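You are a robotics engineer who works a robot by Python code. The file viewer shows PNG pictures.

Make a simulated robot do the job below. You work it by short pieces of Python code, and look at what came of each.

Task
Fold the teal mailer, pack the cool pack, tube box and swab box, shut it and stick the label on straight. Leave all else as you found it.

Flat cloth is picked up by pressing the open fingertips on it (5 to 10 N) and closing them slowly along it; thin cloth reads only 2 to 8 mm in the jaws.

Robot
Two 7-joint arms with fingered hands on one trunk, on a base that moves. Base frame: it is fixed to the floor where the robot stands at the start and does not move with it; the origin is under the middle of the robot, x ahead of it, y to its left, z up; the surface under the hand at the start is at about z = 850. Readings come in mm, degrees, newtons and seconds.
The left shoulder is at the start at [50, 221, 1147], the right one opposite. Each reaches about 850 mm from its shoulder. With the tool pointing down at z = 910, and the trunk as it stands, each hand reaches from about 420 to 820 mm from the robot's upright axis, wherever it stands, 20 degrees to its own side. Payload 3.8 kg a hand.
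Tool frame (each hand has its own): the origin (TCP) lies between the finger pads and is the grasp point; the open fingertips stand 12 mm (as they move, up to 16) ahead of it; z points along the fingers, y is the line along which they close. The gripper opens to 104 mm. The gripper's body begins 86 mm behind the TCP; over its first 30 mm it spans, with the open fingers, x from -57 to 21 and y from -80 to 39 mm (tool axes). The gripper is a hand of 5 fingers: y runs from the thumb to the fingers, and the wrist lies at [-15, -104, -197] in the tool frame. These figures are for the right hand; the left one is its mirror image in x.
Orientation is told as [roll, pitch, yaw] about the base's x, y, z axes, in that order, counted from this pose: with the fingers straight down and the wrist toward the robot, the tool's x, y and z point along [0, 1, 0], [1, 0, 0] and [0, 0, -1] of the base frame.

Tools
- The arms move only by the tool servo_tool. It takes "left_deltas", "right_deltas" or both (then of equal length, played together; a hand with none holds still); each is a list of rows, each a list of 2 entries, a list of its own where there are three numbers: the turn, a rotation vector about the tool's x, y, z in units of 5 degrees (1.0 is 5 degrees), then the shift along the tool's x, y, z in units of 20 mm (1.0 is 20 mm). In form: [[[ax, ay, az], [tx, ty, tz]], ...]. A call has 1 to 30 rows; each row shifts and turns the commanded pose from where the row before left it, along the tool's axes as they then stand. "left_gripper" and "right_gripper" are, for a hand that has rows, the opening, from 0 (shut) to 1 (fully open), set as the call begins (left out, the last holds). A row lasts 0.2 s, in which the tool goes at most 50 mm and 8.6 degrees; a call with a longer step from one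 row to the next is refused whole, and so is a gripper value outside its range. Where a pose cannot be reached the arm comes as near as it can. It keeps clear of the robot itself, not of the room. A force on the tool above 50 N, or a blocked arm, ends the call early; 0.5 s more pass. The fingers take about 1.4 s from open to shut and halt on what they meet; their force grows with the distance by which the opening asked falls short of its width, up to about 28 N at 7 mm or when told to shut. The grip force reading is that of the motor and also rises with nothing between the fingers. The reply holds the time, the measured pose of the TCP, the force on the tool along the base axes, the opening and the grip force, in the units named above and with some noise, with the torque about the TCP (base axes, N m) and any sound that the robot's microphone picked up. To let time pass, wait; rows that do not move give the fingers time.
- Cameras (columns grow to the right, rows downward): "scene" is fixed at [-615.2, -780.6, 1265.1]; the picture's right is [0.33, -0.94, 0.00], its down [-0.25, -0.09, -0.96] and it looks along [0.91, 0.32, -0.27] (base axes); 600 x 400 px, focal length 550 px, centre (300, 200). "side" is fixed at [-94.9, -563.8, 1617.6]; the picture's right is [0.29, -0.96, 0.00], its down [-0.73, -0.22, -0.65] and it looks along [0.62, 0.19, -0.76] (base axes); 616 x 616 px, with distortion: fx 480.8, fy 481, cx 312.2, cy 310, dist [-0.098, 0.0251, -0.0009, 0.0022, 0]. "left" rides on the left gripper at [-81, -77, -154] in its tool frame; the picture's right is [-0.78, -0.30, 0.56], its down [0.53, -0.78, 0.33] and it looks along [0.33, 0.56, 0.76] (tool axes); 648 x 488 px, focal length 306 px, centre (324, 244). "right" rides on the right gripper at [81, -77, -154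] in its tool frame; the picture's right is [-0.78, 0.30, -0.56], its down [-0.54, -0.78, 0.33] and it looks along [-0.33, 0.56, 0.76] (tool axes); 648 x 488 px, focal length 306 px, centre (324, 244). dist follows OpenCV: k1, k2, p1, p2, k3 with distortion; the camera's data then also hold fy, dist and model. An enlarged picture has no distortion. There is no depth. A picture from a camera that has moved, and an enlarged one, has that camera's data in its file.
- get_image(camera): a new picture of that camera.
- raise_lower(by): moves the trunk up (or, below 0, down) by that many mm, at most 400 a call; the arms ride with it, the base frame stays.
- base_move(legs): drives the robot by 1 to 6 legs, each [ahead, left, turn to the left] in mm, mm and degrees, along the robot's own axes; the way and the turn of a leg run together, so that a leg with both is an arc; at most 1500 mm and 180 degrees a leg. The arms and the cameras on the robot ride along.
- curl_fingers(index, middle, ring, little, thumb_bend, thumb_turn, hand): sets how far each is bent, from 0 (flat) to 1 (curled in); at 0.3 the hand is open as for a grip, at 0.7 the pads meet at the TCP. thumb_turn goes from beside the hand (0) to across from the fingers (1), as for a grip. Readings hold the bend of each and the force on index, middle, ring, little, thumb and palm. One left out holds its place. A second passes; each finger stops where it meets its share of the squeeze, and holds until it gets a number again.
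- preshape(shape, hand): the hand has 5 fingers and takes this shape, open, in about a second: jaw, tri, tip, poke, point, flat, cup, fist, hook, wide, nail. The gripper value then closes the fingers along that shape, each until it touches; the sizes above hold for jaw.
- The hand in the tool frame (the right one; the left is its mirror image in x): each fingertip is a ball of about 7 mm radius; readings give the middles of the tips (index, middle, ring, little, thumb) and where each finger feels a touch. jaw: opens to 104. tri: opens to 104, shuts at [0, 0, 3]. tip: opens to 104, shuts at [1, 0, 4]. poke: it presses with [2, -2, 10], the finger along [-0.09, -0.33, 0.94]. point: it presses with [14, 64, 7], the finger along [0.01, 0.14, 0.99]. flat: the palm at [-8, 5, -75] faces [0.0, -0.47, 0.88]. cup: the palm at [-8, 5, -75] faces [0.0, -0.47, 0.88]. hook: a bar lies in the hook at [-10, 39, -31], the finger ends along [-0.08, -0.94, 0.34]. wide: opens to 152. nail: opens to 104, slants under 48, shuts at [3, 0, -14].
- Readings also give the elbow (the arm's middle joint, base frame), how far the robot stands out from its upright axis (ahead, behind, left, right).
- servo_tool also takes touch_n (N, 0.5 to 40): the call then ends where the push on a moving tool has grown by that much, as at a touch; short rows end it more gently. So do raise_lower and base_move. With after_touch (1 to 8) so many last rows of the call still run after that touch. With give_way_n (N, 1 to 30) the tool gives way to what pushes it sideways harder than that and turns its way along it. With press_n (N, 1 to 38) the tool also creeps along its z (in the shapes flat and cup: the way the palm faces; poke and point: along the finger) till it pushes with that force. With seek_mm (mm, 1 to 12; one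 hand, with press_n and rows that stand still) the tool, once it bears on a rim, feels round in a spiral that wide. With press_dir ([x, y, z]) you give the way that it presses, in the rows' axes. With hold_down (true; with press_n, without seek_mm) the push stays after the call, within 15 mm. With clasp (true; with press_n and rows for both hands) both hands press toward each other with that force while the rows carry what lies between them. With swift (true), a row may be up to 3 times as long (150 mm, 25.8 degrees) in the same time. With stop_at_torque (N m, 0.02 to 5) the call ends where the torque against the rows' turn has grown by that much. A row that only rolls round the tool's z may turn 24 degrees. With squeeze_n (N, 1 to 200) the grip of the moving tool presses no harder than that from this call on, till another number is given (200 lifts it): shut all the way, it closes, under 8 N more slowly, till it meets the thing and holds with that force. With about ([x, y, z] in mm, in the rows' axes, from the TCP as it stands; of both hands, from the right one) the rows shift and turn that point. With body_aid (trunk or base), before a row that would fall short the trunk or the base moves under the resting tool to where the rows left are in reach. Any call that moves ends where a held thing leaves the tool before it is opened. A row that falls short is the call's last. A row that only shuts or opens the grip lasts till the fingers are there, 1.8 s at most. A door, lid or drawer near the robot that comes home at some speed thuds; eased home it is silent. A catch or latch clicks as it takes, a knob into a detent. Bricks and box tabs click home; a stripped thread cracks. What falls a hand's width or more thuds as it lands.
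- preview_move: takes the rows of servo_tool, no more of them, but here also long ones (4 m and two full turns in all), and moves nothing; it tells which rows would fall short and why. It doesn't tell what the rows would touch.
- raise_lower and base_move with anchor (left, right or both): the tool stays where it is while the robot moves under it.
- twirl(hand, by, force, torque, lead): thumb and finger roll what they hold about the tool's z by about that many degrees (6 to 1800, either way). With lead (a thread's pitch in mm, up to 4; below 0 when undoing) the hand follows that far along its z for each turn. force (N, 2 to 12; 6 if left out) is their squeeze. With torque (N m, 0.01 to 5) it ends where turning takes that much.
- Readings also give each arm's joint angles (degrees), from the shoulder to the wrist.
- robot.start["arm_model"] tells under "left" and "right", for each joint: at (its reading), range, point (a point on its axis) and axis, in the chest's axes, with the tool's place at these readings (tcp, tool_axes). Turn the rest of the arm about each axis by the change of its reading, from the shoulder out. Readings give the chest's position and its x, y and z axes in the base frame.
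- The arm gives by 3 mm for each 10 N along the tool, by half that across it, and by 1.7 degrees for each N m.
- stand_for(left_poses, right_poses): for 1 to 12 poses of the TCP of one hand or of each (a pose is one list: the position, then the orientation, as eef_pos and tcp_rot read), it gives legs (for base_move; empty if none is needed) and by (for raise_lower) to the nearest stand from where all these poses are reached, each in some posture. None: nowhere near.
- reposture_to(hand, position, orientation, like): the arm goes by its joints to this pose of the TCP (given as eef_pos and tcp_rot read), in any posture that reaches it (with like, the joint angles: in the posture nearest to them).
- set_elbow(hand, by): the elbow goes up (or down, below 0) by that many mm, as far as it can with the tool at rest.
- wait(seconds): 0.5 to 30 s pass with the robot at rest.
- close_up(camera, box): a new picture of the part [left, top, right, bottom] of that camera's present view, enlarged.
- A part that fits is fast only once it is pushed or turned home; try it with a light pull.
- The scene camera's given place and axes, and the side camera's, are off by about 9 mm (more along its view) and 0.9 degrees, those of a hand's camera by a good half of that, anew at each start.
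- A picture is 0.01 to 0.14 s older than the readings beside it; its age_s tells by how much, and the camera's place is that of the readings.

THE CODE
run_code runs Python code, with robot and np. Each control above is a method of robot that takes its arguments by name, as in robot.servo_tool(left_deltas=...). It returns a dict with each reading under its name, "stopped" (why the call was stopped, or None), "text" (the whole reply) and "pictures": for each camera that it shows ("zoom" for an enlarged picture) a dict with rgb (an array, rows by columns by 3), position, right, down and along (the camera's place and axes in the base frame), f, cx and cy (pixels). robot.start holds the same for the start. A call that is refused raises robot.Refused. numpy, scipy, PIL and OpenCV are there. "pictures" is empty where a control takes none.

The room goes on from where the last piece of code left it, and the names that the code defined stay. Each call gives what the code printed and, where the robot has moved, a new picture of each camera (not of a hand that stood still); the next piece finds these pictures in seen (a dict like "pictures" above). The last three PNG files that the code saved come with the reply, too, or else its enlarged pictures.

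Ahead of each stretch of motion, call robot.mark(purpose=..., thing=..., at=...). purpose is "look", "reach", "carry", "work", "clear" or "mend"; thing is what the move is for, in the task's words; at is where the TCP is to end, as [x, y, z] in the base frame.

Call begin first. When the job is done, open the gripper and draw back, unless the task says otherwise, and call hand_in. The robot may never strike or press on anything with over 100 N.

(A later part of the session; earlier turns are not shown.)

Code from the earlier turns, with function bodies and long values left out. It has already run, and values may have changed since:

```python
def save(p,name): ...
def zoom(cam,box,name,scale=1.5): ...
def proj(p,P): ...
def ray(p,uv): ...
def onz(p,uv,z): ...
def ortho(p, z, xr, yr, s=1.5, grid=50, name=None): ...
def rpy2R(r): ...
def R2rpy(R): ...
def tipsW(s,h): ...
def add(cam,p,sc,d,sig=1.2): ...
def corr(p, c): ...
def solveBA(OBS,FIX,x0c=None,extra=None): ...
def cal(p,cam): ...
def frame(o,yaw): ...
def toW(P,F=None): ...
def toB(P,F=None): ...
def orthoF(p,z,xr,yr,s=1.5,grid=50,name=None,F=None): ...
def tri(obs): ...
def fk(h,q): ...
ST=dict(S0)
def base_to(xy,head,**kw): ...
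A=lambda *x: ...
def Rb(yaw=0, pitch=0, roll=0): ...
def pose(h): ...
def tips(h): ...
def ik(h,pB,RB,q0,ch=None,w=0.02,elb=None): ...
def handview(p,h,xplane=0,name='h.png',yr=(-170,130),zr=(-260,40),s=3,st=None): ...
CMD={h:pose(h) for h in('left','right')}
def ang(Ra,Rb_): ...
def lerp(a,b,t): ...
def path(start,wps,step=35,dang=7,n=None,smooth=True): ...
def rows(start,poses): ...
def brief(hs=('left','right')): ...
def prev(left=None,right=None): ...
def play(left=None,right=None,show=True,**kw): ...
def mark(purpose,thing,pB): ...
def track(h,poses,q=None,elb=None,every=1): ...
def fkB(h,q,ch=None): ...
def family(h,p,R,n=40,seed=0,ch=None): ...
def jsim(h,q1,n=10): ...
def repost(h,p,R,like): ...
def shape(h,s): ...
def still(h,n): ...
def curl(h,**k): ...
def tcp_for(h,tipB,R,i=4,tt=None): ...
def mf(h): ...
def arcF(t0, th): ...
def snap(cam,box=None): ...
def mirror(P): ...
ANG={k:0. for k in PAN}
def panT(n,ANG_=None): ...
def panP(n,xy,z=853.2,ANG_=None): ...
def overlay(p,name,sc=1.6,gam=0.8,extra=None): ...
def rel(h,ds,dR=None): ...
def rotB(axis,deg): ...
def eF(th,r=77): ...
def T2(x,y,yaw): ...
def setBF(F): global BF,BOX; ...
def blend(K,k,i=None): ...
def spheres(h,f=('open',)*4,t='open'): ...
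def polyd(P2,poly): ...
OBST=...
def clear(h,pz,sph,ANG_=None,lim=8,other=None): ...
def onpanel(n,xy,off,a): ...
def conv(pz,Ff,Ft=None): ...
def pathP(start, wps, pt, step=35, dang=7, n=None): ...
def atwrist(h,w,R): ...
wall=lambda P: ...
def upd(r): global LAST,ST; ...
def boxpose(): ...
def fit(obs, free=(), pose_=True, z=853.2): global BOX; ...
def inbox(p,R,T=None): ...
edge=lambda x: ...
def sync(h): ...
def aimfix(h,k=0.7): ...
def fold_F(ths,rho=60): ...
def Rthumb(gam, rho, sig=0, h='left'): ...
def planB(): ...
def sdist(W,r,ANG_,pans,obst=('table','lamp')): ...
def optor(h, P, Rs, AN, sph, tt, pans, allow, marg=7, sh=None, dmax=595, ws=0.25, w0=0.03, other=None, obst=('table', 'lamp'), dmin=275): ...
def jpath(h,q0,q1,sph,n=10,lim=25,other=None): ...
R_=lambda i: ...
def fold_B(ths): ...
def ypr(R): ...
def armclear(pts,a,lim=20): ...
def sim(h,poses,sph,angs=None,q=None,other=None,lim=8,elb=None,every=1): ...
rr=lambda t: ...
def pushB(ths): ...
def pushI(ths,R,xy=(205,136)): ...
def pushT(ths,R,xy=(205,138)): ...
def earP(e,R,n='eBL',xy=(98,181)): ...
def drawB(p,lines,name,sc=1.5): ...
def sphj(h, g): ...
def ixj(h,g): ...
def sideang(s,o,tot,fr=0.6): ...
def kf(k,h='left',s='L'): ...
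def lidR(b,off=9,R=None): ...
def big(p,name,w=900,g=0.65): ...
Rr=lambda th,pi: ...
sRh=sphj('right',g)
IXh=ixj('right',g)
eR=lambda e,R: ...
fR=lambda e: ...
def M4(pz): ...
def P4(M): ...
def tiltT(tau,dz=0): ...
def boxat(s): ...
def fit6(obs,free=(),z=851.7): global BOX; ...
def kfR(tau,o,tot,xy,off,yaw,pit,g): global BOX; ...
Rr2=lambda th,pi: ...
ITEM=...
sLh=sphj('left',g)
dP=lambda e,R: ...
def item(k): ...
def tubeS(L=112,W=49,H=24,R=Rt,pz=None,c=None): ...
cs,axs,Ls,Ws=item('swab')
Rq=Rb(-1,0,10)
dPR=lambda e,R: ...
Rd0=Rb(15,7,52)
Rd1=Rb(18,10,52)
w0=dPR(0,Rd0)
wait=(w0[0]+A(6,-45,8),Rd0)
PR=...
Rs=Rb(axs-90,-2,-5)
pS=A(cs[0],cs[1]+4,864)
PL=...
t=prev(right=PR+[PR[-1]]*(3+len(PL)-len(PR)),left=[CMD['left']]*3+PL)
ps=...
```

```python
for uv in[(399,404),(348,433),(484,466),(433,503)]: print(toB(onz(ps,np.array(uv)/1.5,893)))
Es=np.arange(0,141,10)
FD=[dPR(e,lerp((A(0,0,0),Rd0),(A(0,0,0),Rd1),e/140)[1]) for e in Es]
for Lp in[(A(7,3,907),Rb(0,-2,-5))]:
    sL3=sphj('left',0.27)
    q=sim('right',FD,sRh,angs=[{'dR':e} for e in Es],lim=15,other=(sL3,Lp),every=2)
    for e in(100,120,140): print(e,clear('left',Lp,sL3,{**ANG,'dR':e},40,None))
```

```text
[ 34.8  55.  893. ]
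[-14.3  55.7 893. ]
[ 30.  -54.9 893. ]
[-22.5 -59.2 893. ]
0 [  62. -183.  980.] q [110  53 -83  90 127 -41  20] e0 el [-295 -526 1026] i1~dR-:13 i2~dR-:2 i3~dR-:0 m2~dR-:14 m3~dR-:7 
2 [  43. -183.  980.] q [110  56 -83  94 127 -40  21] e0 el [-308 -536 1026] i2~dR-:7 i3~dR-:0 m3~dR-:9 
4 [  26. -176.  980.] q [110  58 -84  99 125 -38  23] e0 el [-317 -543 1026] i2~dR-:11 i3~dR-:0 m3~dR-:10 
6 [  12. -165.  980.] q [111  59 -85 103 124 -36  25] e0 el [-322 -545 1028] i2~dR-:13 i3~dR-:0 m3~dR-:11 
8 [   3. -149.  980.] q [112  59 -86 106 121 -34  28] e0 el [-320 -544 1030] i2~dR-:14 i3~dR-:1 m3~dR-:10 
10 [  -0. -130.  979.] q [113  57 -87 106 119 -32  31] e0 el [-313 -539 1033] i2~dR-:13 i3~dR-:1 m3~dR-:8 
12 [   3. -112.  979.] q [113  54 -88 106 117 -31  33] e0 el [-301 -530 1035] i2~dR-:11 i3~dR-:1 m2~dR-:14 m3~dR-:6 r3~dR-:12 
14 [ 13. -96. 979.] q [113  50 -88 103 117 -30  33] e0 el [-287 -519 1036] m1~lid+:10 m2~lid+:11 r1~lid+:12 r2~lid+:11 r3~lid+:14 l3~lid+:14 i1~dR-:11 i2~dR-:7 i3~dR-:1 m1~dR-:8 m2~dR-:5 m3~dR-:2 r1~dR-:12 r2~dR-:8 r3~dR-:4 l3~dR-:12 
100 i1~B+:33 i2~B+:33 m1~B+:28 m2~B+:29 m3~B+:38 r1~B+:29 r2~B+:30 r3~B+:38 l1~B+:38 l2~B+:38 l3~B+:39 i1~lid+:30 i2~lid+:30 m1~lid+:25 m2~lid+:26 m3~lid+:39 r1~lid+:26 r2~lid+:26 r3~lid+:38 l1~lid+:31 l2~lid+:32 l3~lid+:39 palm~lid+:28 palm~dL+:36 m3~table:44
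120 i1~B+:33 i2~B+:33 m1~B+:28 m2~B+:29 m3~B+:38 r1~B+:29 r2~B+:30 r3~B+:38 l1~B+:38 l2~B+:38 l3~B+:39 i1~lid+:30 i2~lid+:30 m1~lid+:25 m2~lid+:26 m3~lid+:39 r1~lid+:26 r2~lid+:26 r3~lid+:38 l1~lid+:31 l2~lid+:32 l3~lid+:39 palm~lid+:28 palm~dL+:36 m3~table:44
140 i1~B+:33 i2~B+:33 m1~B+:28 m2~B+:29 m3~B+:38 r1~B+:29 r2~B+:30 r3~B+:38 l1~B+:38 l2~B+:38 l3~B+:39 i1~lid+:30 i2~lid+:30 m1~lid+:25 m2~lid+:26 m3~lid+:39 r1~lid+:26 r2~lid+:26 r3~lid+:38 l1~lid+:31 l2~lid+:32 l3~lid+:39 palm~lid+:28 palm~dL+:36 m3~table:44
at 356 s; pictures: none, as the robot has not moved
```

```python
def hdist(a,sa,b,sb):
    Wa=a[0]+sa[1]@a[1].T; Wb=b[0]+sb[1]@b[1].T
    D=np.linalg.norm(Wa[:,None]-Wb,axis=2)-sa[2][:,None]-sb[2]; i,j=np.unravel_index(D.argmin(),D.shape); return round(D[i,j]),sa[0][i],sb[0][j]
print([hdist(f,sRh,Lp,sL3) for f in FD[::2]])
err=pose('left')[0]-CMD['left'][0]
pS=A(cs[0]+0.5,cs[1]+1,864); tg=pS-A(err[0],err[1],0)
play(left=path(CMD['left'],[(tg+A(0,0,7),Rs)],step=22),show=False)
r=play(left=[(tg+A(0,0,3),Rs),(tg,Rs)],touch_n=3)
if not r['stopped'] and abs(pose('left')[0][2]-864)<1.6:
    play(left=still('left',4),left_gripper=0.0,squeeze_n=22)
```

```text
[(152, np.str_('t2'), np.str_('cam')), (144, np.str_('t2'), np.str_('cam')), (133, np.str_('t2'), np.str_('cam')), (120, np.str_('t2'), np.str_('cam')), (107, np.str_('t2'), np.str_('cam')), (91, np.str_('i3'), np.str_('palm')), (73, np.str_('i3'), np.str_('palm')), (57, np.str_('i3'), np.str_('palm'))]
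left p [-208.8 -212.8  864.7] ypr [ 7.2 -2.2 -5.1] err [-0.8  2.9  0.7] 0.3 F [-0.4  0.4  3.1] w 59.8 ff [0.1, 2.9, 0.0, 0.0, 0.1, 0.1]
   q [129.0, 2.5, -90.8, 118.9, 77.5, -97.6, 127.8] elbow [-177.4  106.6 1112.1]
  > left_touch: [-, [15.2, 36.8, 11.9], -, -, -]
  > left joints allow a turn about the tool's z of: [280.0, -60.0]
left p [-208.3 -212.3  863.4] ypr [ 7.3 -2.1 -5.1] err [-0.3  3.5 -0.6] 0.2 F [-0.1  0.9 -0.6] w 24.8 ff [11.8, 5.3, 2.3, 0.0, 19.4, 0.0]
   q [129.0, 2.5, -90.9, 119.1, 77.4, -97.6, 128.0] elbow [-178.6  107.  1110.5]
  > left_mean force: [0.09, -0.09, 0.91]
  > left_touch: [[-6.5, 16.3, 3.8], [11.2, 15.6, 3.7], [27.1, 14.2, -0.9], -, [-0.7, -15.3, 3.1]]
  > right_mean force: [0.01, -0.07, -0.02]
  > left joints allow a turn about the tool's z of: [280.0, -60.0]
at 360 s; pictures: scene, left, side
```

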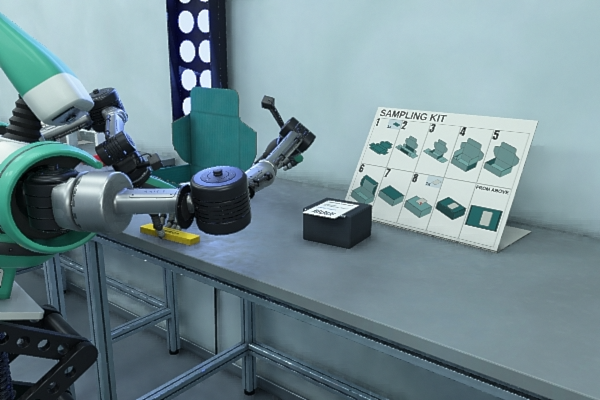

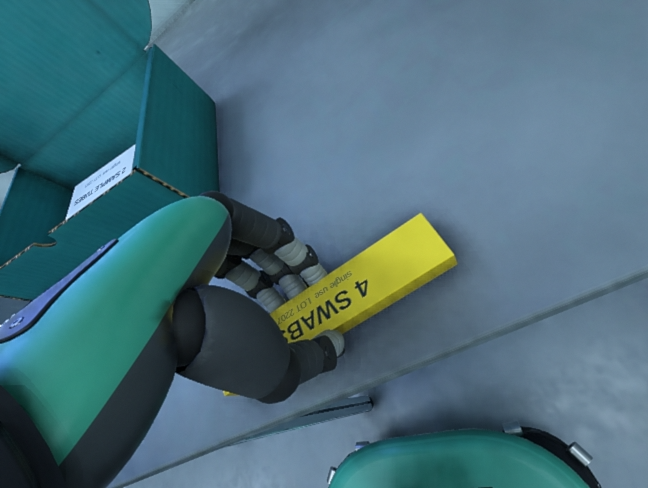

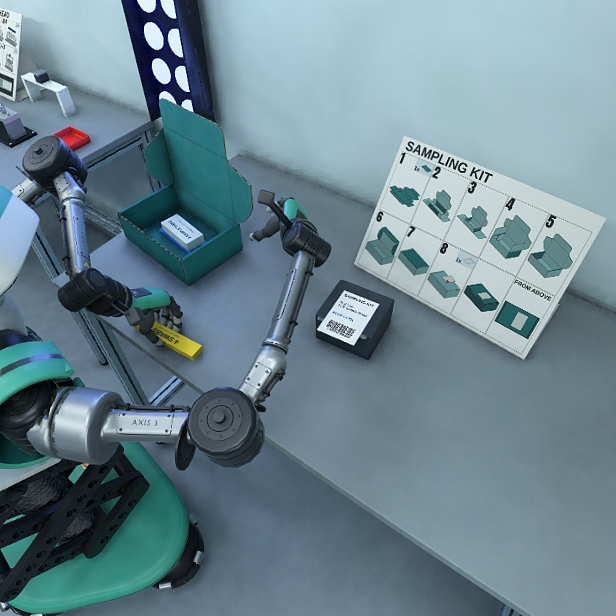

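```python
g=tubeS(160,31,15); Wp=g@rotB((0,0,1),100).T+A(-207,-213,850)
p0,R0_=pose('left'); loc=(Wp-p0)@R0_
s=sphj('left',0.27); sS=(np.r_[s[0],['box']*len(loc)],np.r_[s[1],loc],np.r_[s[2],np.ones(len(loc))])
OBST.pop('swab',None)
Rs2=Rb(-5,-2,-5); p0=CMD['left'][0]
PL=path(CMD['left'],[(p0+A(3,3,40),Rs),(A(-170,-165,958),Rb(4,-4,-5)),(A(-90,-55,975),Rb(-2,-3,-5)),(A(-12,-5,968),Rs2),(A(5,-3,950),Rs2),(A(6,-3,922),Rs2)],step=36,dang=8)
q=sim('left',PL,sS,lim=22,other=(sRh,pose('right')))
t=prev(left=PL); print(t[:120])
if t.startswith('every'):
    mark('carry','swab box',(7,-1,906))
    r=play(left=PL)
    pL=snap('left'); overlay(pL,'a.png',1.5)
    pR=snap('right',[0,180,300,405]); overlay(pR,'b.png',1.5)
```

```text
0 [-205. -213.  897.] q [ 131    3  -87  117   81 -100  125] e0 el [-183  110 1122]  
1 [-193. -197.  922.] q [ 132    8  -84  118   83 -100  120] e0 el [-184  136 1128]  
2 [-179. -177.  945.] q [ 132   14  -82  118   84 -100  114] e0 el [-186  165 1130]  
3 [-162. -154.  960.] q [ 132   19  -80  119   85 -100  107] e0 el [-189  194 1127]  
4 [-142. -127.  964.] q [131  26 -80 121  84 -98 101] e0 el [-194  226 1120]  
5 [-123. -100.  968.] q [130  32 -80 122  83 -97  95] e0 el [-202  256 1111]  
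6 [-103.  -73.  972.] q [130  38 -80 122  83 -95  88] e0 el [-212  282 1102]  
7 [-80. -49. 974.] q [128  42 -80 121  82 -93  81] e0 el [-222  303 1093]  
8 [-52. -31. 972.] q [127  45 -80 118  80 -90  75] e0 el [-227  314 1084]  
9 [-24. -13. 969.] q [126  47 -81 114  79 -87  68] e0 el [-231  322 1077]  
10 [  1.  -3. 954.] q [123  48 -82 111  77 -84  64] e0 el [-230  324 1068]  
11 [  6.  -3. 922.] q [121  49 -85 113  74 -81  66] e0 el [-230  328 1056]  
every row is in reach
left fingertips at the last pose, as now bent (base frame): [[681.0, -21.0, 916.0], [690.0, -7.0, 
left p [ 10.2  -1.5 921.6] ypr [-5.  -2.1 -4.9] err [ 4.2  1.5 -0.4] 0.1 F [ 0.6 -0.3 -0.9] w 24.6 ff [11.7, 5.7, 3.0, 0.1, 20.2, 0.0]
   q [123.3, 48.7, -86.5, 111.9, 75.3, -79.9, 65.2] elbow [-229.2  324.7 1057. ]
  > left_touch: [[-6.2, 15.8, 3.4], [10.5, 15.1, 3.7], [26.9, 14.4, 0.1], -, [0.1, -16.3, 1.7]]
  > left joints allow a turn about the tool's z of: [150.0, -140.0]
at 363 s; pictures: scene, left, side, a.png, b.png
```

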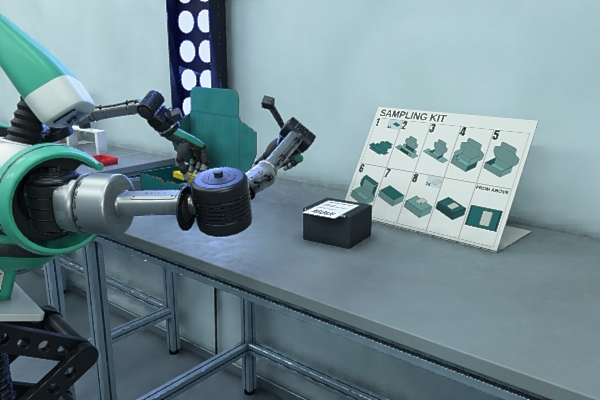

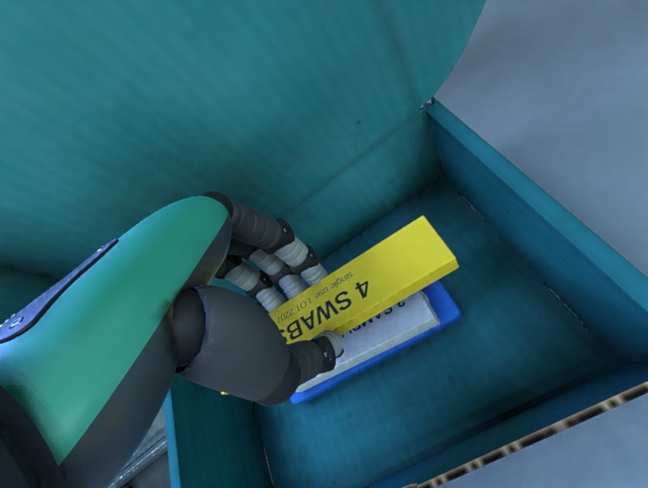

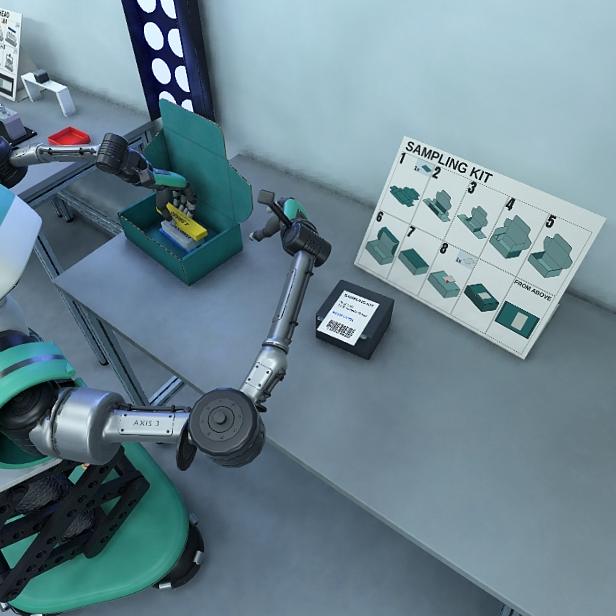

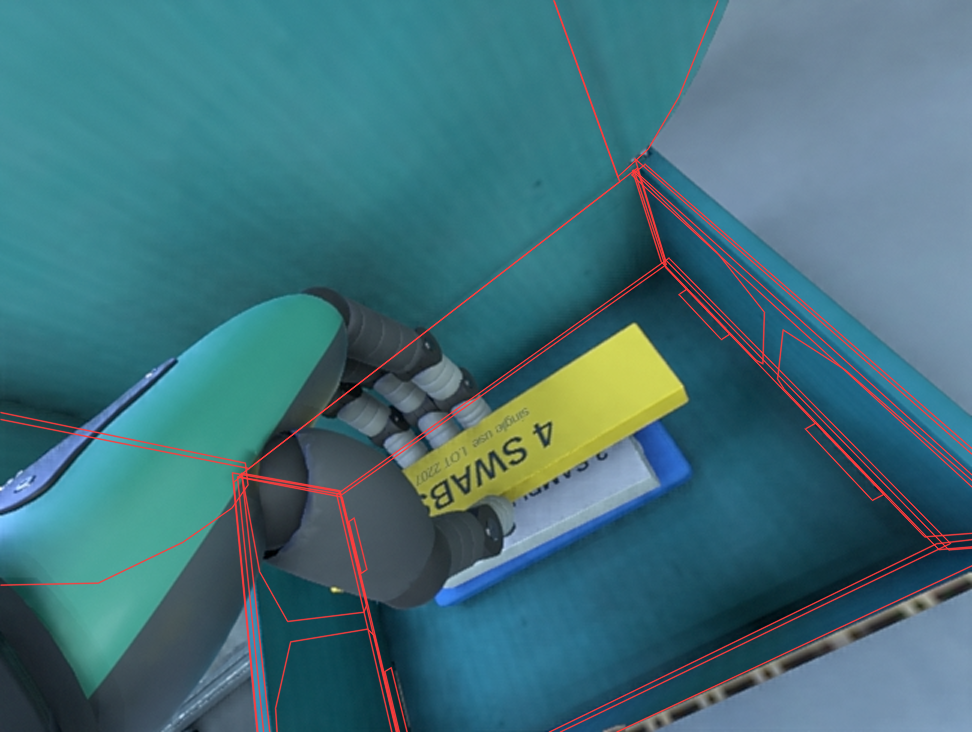

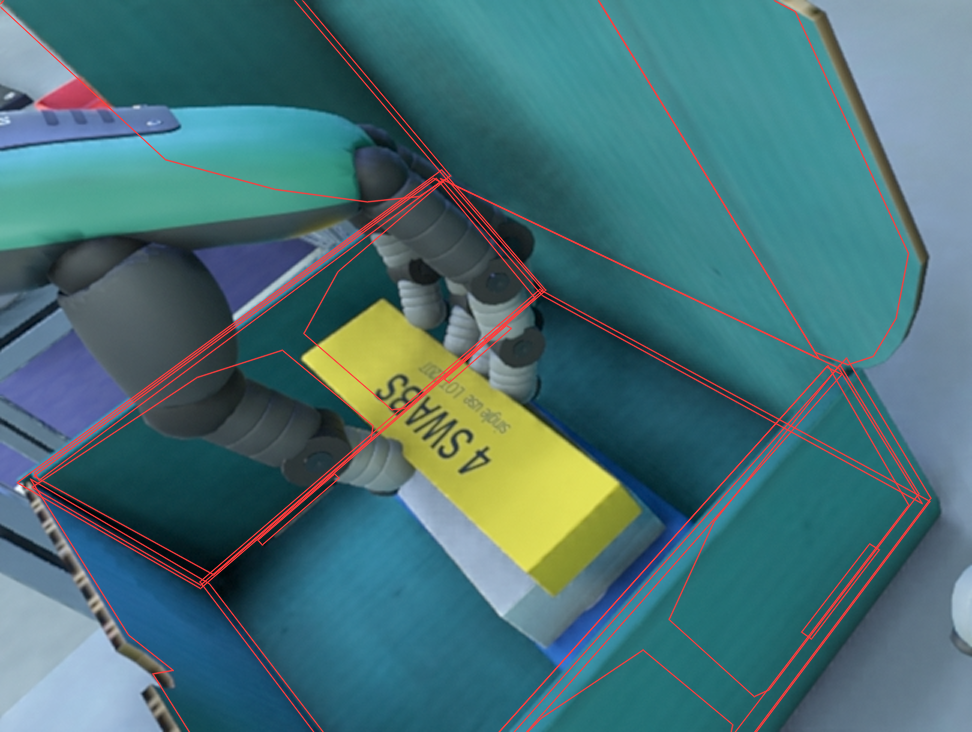

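```python
for nm,a,b in[('swab BR',(635,323),(619,484)),('swab FR',(683,385),(529,573)),('tube FR',(657,481),(502,615))]:
    P,e=tri([(pL,np.array(a)/1.5),(pR,np.array(b)/1.5)]); print(nm,toB(P),np.round(e,1))
for uv in[(383,298),(302,357),(619,484),(529,573)]: print(toB(onz(pR,np.array(uv)/1.5,923)))
play(left=path(CMD['left'],[(A(3.5,-2,912),Rs2)],step=10),show=False)
r=play(left=path(CMD['left'],[(A(3.5,-2,902),Rs2)],step=3),touch_n=3)
```

```text
swab BR [ 23.3 -84.4 922.5] [0.9 1.2]
swab FR [ -7.1 -83.7 923. ] [1.4 1.9]
tube FR [-21.6 -56.2 893.3] [1.9 2.6]
[ 29.4  81.7 923. ]
[ -2.2  84.5 923. ]
[ 22.8 -85.3 923. ]
[ -7.7 -84.1 923. ]
STOPPED: stopped in row 4 (left hand): the force on the tool changed by as much as was asked; the commanded pose now lies on the row's line, as far along as the tool got
left p [  6.6  -1.4 906.2] ypr [-5.1 -2.1 -5. ] err [0. 0. 0.] 0.0 F [ 1.  -0.4  1.5] w 24.8 ff [12.5, 5.7, 3.1, 0.1, 20.7, 0.0]
   q [120.9, 49.6, -86.0, 113.9, 73.1, -79.5, 66.3] elbow [-231.9  328.6 1050. ]
  > left_touch: [[-5.8, 15.3, 3.9], [10.5, 15.1, 4.1], [26.6, 14.3, 0.9], -, [0.4, -16.0, 2.0]]
  > left joints allow a turn about the tool's z of: [170.0, -140.0]
  > stopped in row 4 (left hand): the force on the tool changed by as much as was asked; the commanded pose now lies on the row's line, as far along as the tool got
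at 366 s; pictures: scene, left, side
```

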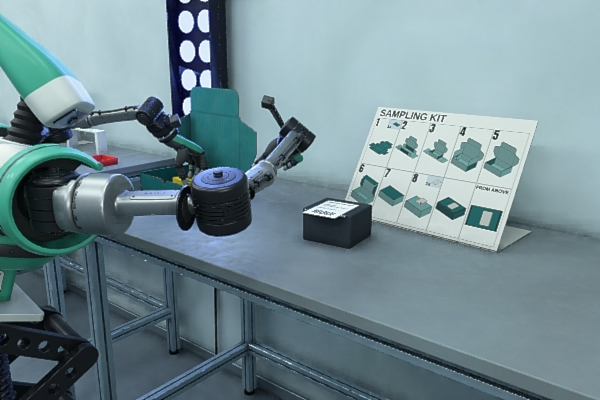

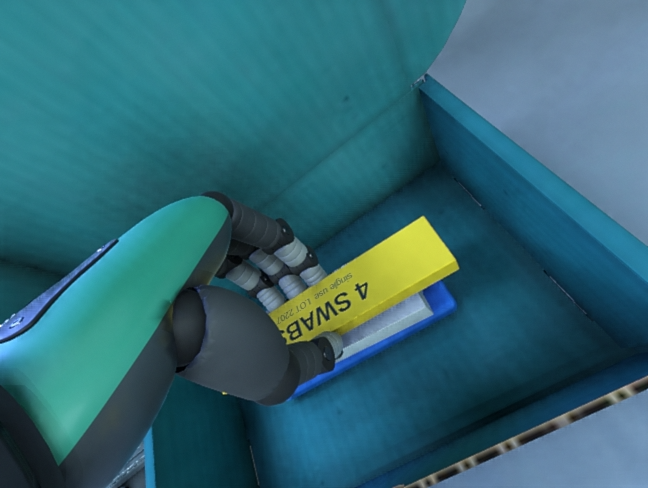

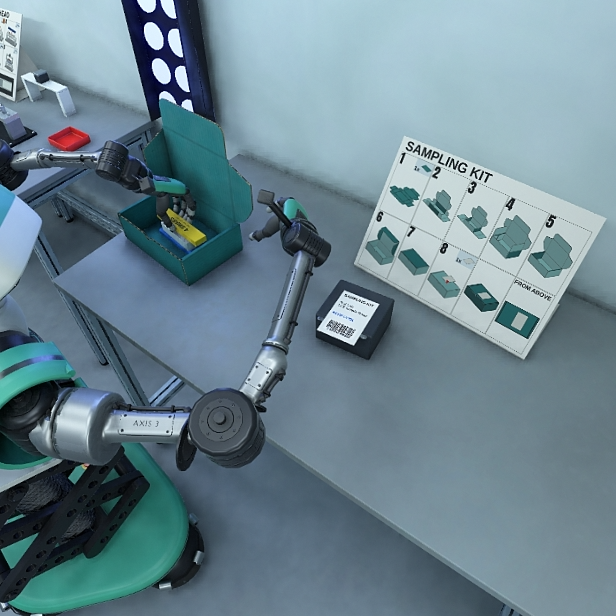

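```python
mark('work','mailer (steady it)',pose('left')[0])
pd=(pose('left')[1].T@A(0,0,-1)).tolist()
r=play(left=still('left',3),press_n=13,hold_down=True,press_dir=pd)
mark('reach','right dust flap',FD[0][0])
e0=A(2,0,-1.5)
off=lambda z:(z[0]-e0+A(0,-2,0),z[1])
st=off((FD[0][0]+A(5,0,0),Rd0))
PR=path(CMD['right'],[st],step=22)
play(right=PR,right_gripper=0.5,show=False)
mark('work','right dust flap',FD[-1][0])
r=play(right=[off(f) for f in FD[:7]])
brief(('left',))
ps=snap('side',[100,90,300,380]); ANG['dR']=55; overlay(ps,'b.png',1.5)
pR=snap('right'); overlay(pR,'a.png',1.5)
```

```text
left p [  5.1  -1.  904.5] ypr [-5.  -1.6 -4.9] err [0. 0. 0.] 0.0 F [ 0.1  0.4 11.1] w 24.7 ff [12.5, 7.6, 2.9, 0.0, 22.5, 0.1]
   q [120.5, 49.8, -86.1, 114.2, 72.3, -79.0, 66.5] elbow [-231.4  331.9 1046.9]
  > left_mean force: [-0.03, 0.06, 7.16]
  > left_touch: [[-5.6, 14.6, 4.1], [12.6, 15.3, 5.2], [27.1, 13.3, 0.0], -, [-0.1, -15.5, 2.0]]
  > right_mean force: [-0.14, -0.03, -0.21]
  > left joints allow a turn about the tool's z of: [190.0, -140.0]
right p [   8.  -167.5  980.3] ypr [15.6  8.2 52. ] err [-1.9 -1.  -1. ] 0.7 F [ 2.8 -3.  -0.4] w 52.6 ff [3.5, 0.1, 0.0, 0.1, 0.0, 0.1]
   q [112.5, 60.0, -83.5, 104.5, 121.6, -36.9, 28.7] elbow [-320.7 -548.2 1019.1]
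  > left_touch: [[-5.6, 15.2, 3.6], [11.5, 13.9, 3.4], [28.2, 13.3, 0.3], -, [0.1, -16.8, 2.7]]
  > right_touch: [[9.3, 36.3, 12.9], -, -, -, -]
  > right joints allow a turn about the tool's z of: [150.0, -120.0]
left p [  5.1  -1.1 904.2] ypr [-5.1 -1.6 -5. ] err [-0.  -0.1 -0.3] 0.1 F [-0.1  0.4 13.2] w 24.8 ff [11.8, 6.6, 2.6, 0.1, 20.5, 0.0]
   q [120.1, 49.9, -86.2, 114.2, 72.1, -78.7, 66.5] elbow [-232.1  331.2 1047.7]
  > left_touch: [[-5.6, 15.2, 3.6], [11.5, 13.9, 3.4], [28.2, 13.3, 0.3], -, [0.1, -16.8, 2.7]]
  > right_touch: [[9.3, 36.3, 12.9], -, -, -, -]
  > right joints allow a turn about the tool's z of: [150.0, -120.0]
at 370 s; pictures: scene, right, side, b.png, a.png
```

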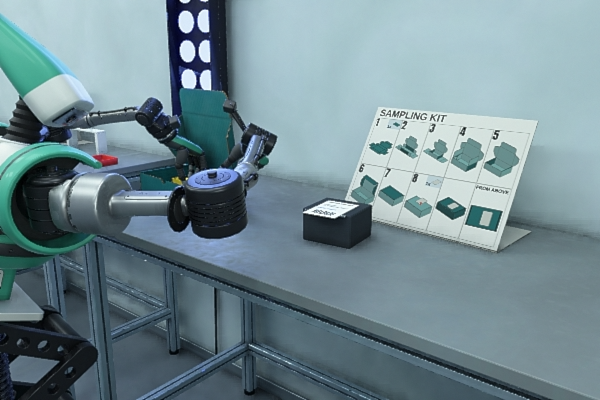

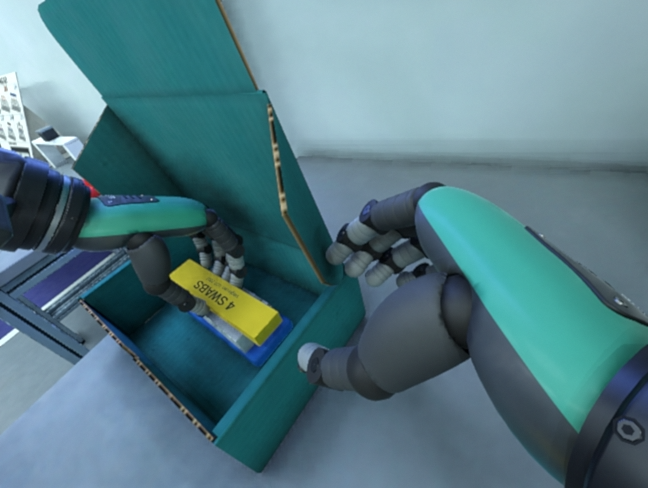

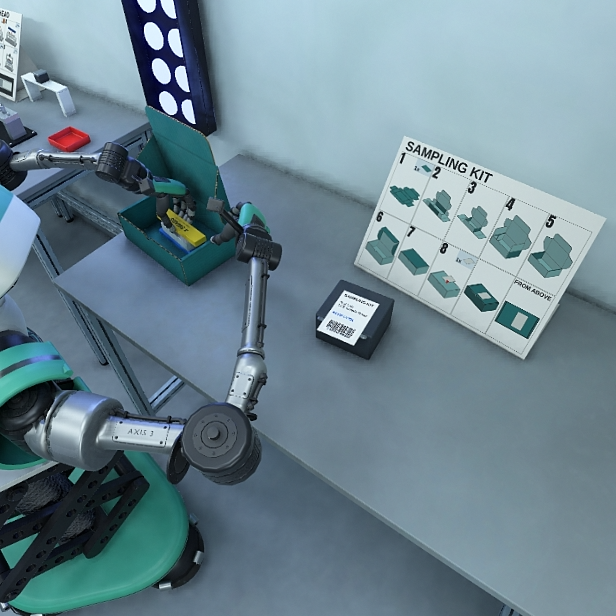

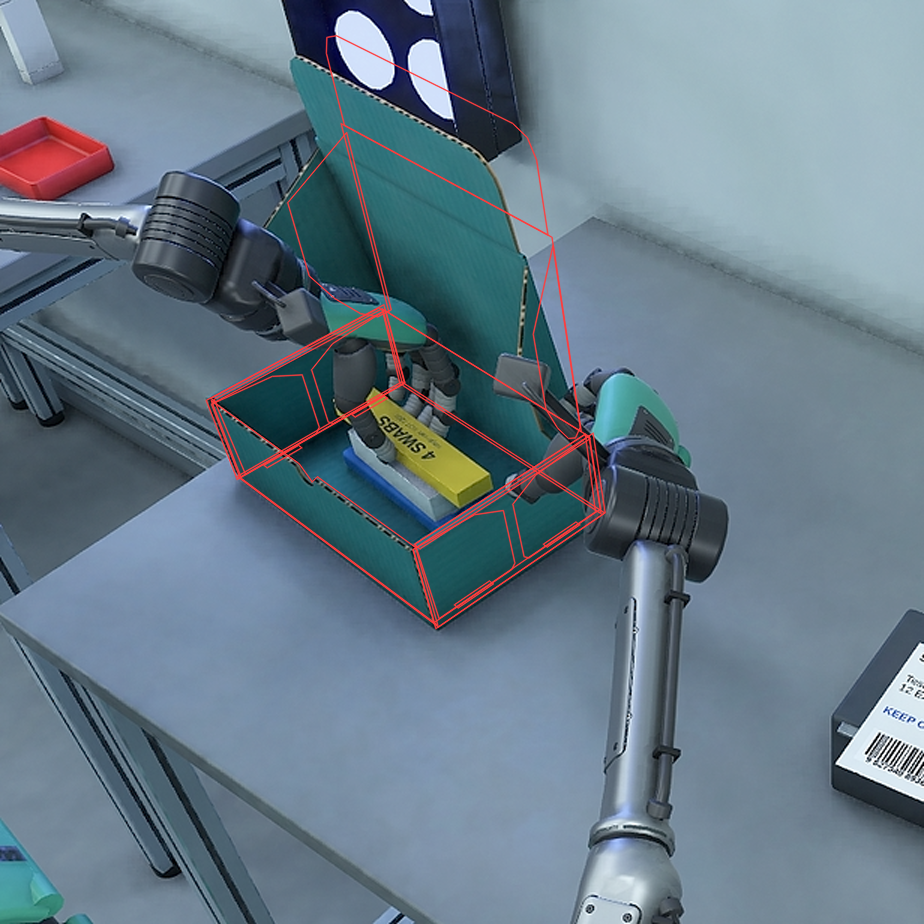

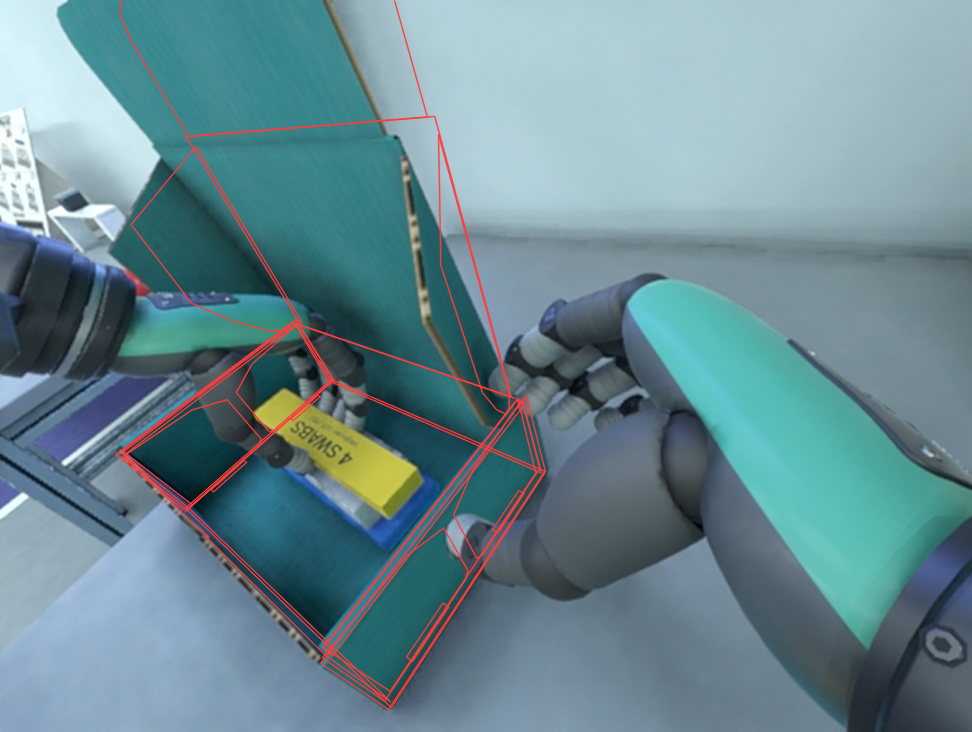

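```python
fit([(ps,1.5,{('lid',319,-115):(524,254),('dR',289,-183):(520,355)}),(pR,1.5,{('lid',319,-115):(397,138),('lid',319,115):(153,146),('dR',289,-183):(428,320)})],free=('lid','dR'),pose_=False)
overlay(pR,'a.png',1.5)
print(tips('right')[0], onpanel('dR',(217,-168),9,{}))
```

```text
box [0. 0. 0.] {'lid': np.float64(7.7), 'dR': np.float64(51.3)} res px [ 2. -1.  0.  3.  0.  4.  3.  6. -1. -4.]
[  37.3 -151.8  987. ] [  38.7 -155.2  981.4]
at 370 s; pictures: a.png
```

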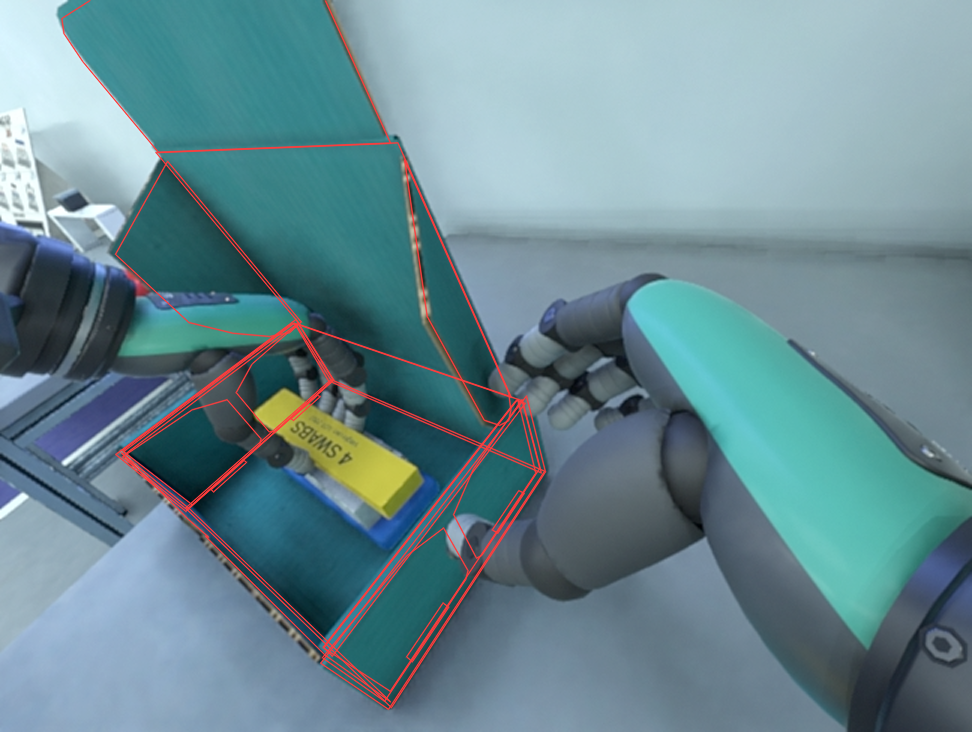

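```python
dPR2=lambda e,l,R: tcp_for('right',onpanel('dR',(219,-168),7,{'dR':e,'lid':l}),R,tt=IXh)
Rd2=Rb(21,11,52)
seq=[(66,7),(78,6),(90,4),(101,2),(112,0),(122,-1),(131,-2),(138,-3),(143,-3)]
F2=[dPR2(e,l,lerp((A(0,0,0),CMD['right'][1]),(A(0,0,0),Rd2),(i+1)/len(seq))[1]) for i,(e,l) in enumerate(seq)]
q=sim('right',F2,sRh,angs=[{'dR':e,'lid':l} for e,l in seq],lim=8,other=(sL3,pose('left')),every=2)
r=play(right=[(f[0]+A(1,0,0),f[1]) for f in F2])
brief(('left',))
ANG.update(dR=140,lid=-2)
ps=snap('side',[100,90,300,380]); overlay(ps,'b.png',1.5)
pR=snap('right'); overlay(pR,'a.png',1.5)
pL=snap('left'); overlay(pL,'c.png',1.5)
```

```text
0 [   0. -158.  975.] q [112  60 -84 106 122 -36  28] e0 el [-324 -550 1018] i3~dR-:-2 
2 [  -4. -138.  977.] q [112  58 -84 107 120 -34  30] e0 el [-315 -544 1020] i3~dR-:-1 m3~dR-:7 
4 [   2. -118.  981.] q [113  54 -85 105 119 -34  31] e0 el [-300 -533 1023] i3~dR-:-1 m3~dR-:5 
6 [  12. -102.  982.] q [113  51 -84 102 120 -33  30] e0 el [-286 -521 1022] i2~dR-:7 i3~dR-:-1 m2~dR-:6 m3~dR-:1 r3~dR-:5 
8 [ 20. -94. 982.] q [112  48 -83  99 121 -34  27] e0 el [-276 -512 1020] m1~lid+:6 m2~lid+:6 r1~lid+:5 r2~lid+:4 l3~lid+:7 i1~dR-:8 i2~dR-:4 i3~dR-:-1 m1~dR-:2 m2~dR-:1 m3~dR-:-2 r1~dR-:4 r2~dR-:2 r3~dR-:-1 l3~dR-:4 
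right p [ 22.  -95.2 982.2] ypr [20.3 11.3 51.8] err [ 0.7 -0.8  0.4] 0.8 F [-3.6 -7.2  1.4] w 51.2 ff [0.1, 6.6, 0.0, 0.1, 0.1, 0.0]
   q [111.8, 48.2, -83.5, 99.3, 119.1, -33.3, 28.6] elbow [-275.3 -511.8 1022.8]
  > left_touch: [[-6.5, 14.8, 3.6], [11.1, 15.4, 4.4], [27.1, 13.2, 0.0], -, [0.1, -16.7, 1.3]]
  > right_touch: [-, [-10.3, 50.7, -3.7], -, -, -]
  > right joints allow a turn about the tool's z of: [140.0, -110.0]
left p [  6.4  -0.7 905.6] ypr [-4.8 -1.5 -4.9] err [1.3 0.3 1.1] 0.2 F [ 3.3  2.7 12.2] w 25.1 ff [13.5, 8.0, 3.0, 0.1, 19.8, 0.1]
   q [120.1, 50.0, -86.2, 114.1, 71.9, -78.8, 66.5] elbow [-232.1  331.2 1047.7]
  > left_touch: [[-6.5, 14.8, 3.6], [11.1, 15.4, 4.4], [27.1, 13.2, 0.0], -, [0.1, -16.7, 1.3]]
  > right_touch: [-, [-10.3, 50.7, -3.7], -, -, -]
  > right joints allow a turn about the tool's z of: [140.0, -110.0]
at 372 s; pictures: scene, right, side, b.png, a.png, c.png
```

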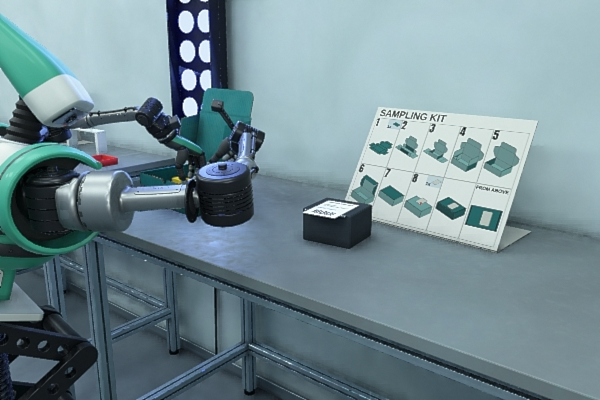

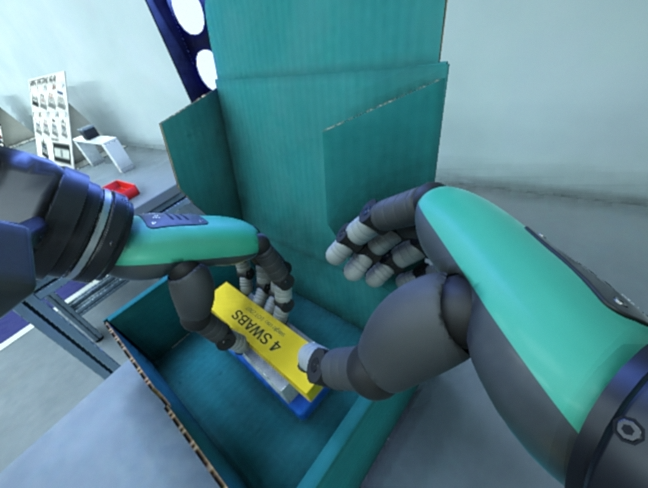

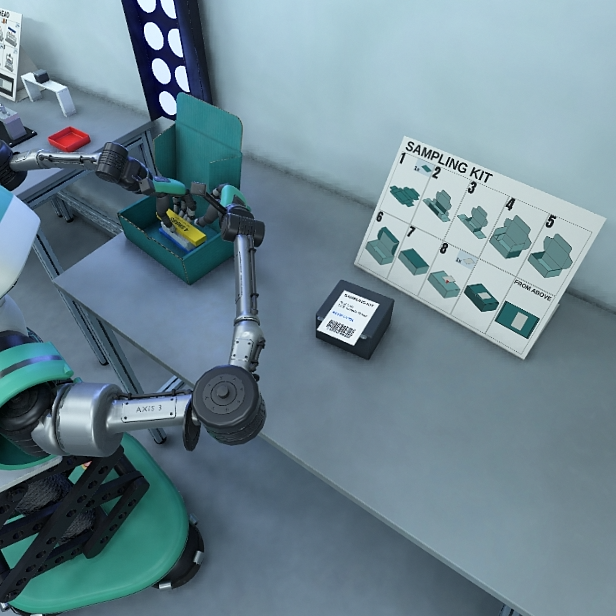

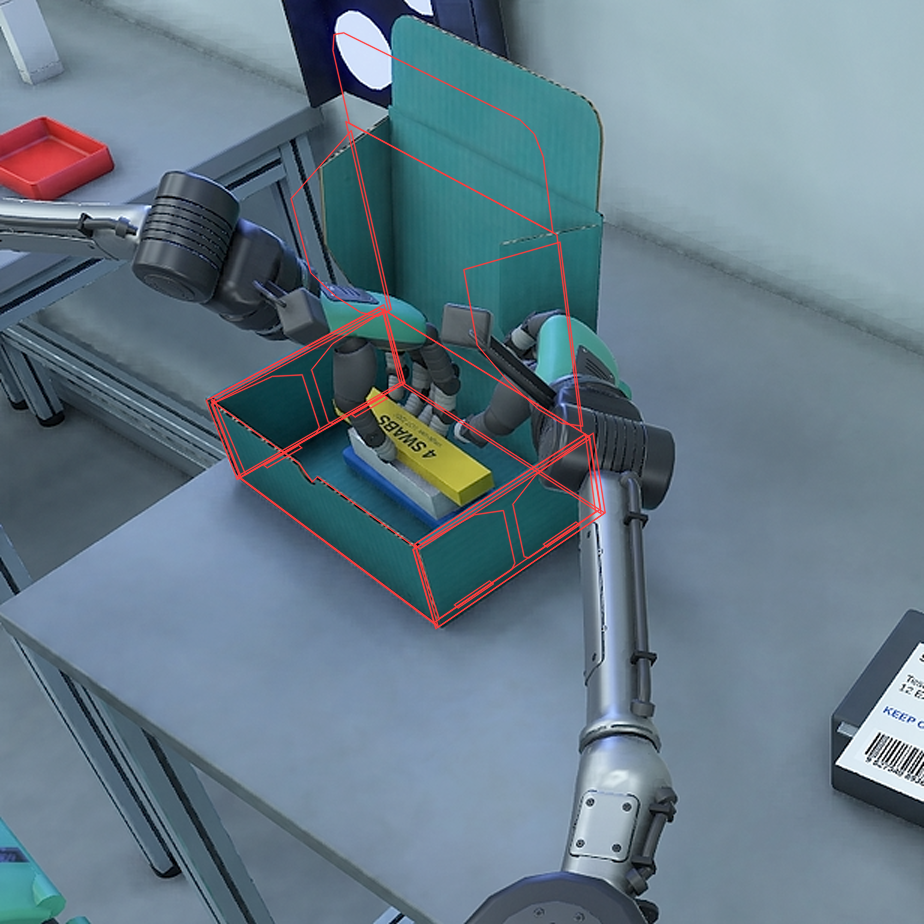

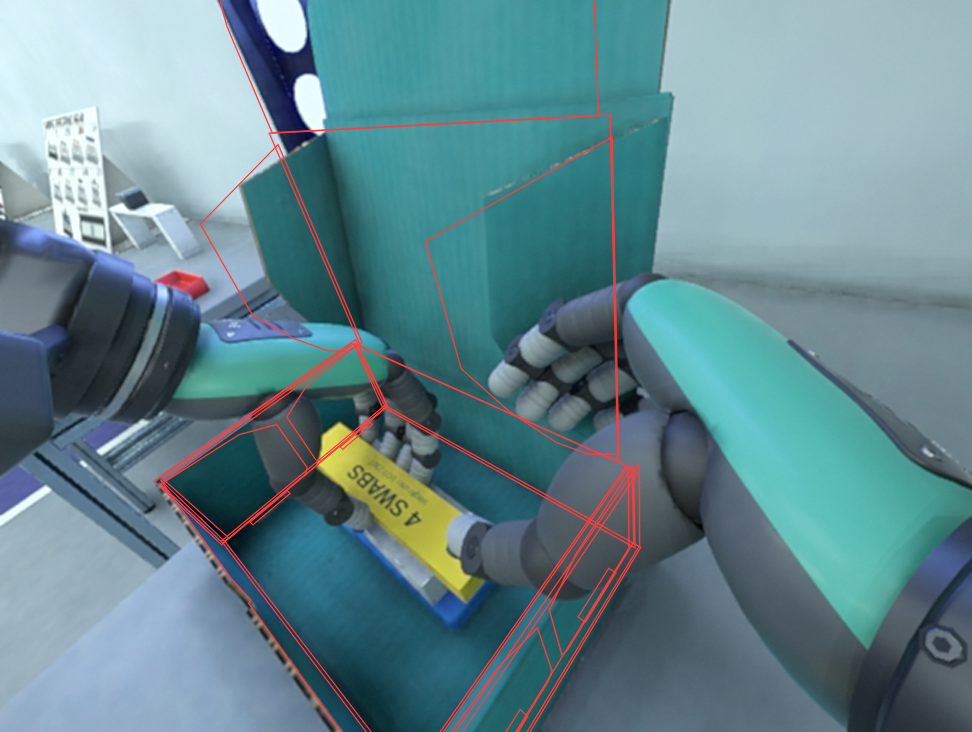

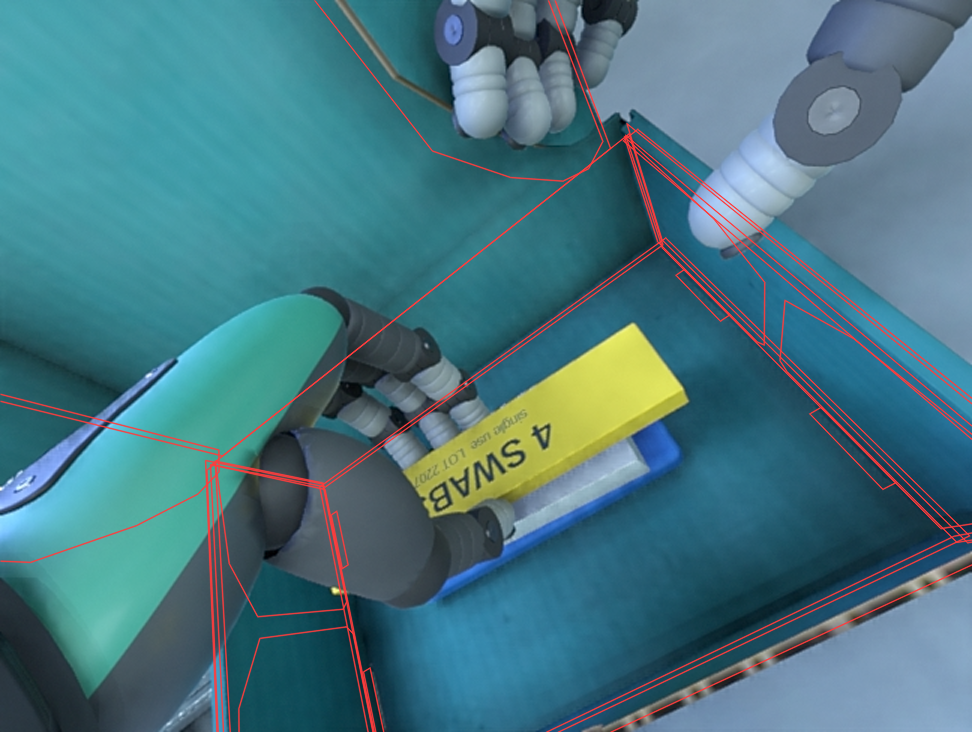

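```python
fit([(ps,1.5,{('lid',319,-115):(602,215),('dR',289,-183):(500,244),('dL',289,183):(323,162)}),(pR,1.5,{('lid',319,-115):(670,94),('dR',289,-183):(486,197),('dL',289,183):(242,187),('dR',229,-183):(493,343)}),(pL,1.5,{('dR',229,-183):(397,77)})],free=('lid','dR','dL'),pose_=False)
overlay(pR,'a.png',1.5); overlay(pL,'b.png',1.5)
print(tips('right'))
print(clear('right',pose('right'),sRh,ANG,12,None))
```

```text
box [0. 0. 0.] {'lid': np.float64(-16.9), 'dR': np.float64(134.6), 'dL': np.float64(95.5)} res px [ 1.  3.  1. -0.  0. -1. -2.  6. -3. -6.  1. -9. -7. -8.  7.  5.]
[[  49.5  -77.3  990.6]
 [  53.5  -87.4  976.9]
 [  61.3  -97.1  967.4]
 [  72.4 -115.2  963.5]
 [  -9.4 -104.3  973.7]]
i2~dR-:10 i3~dR-:2 m2~dR-:6 m3~dR-:-1 r2~dR-:8 r3~dR-:0 l3~dR-:9
at 372 s; pictures: a.png, b.png
```

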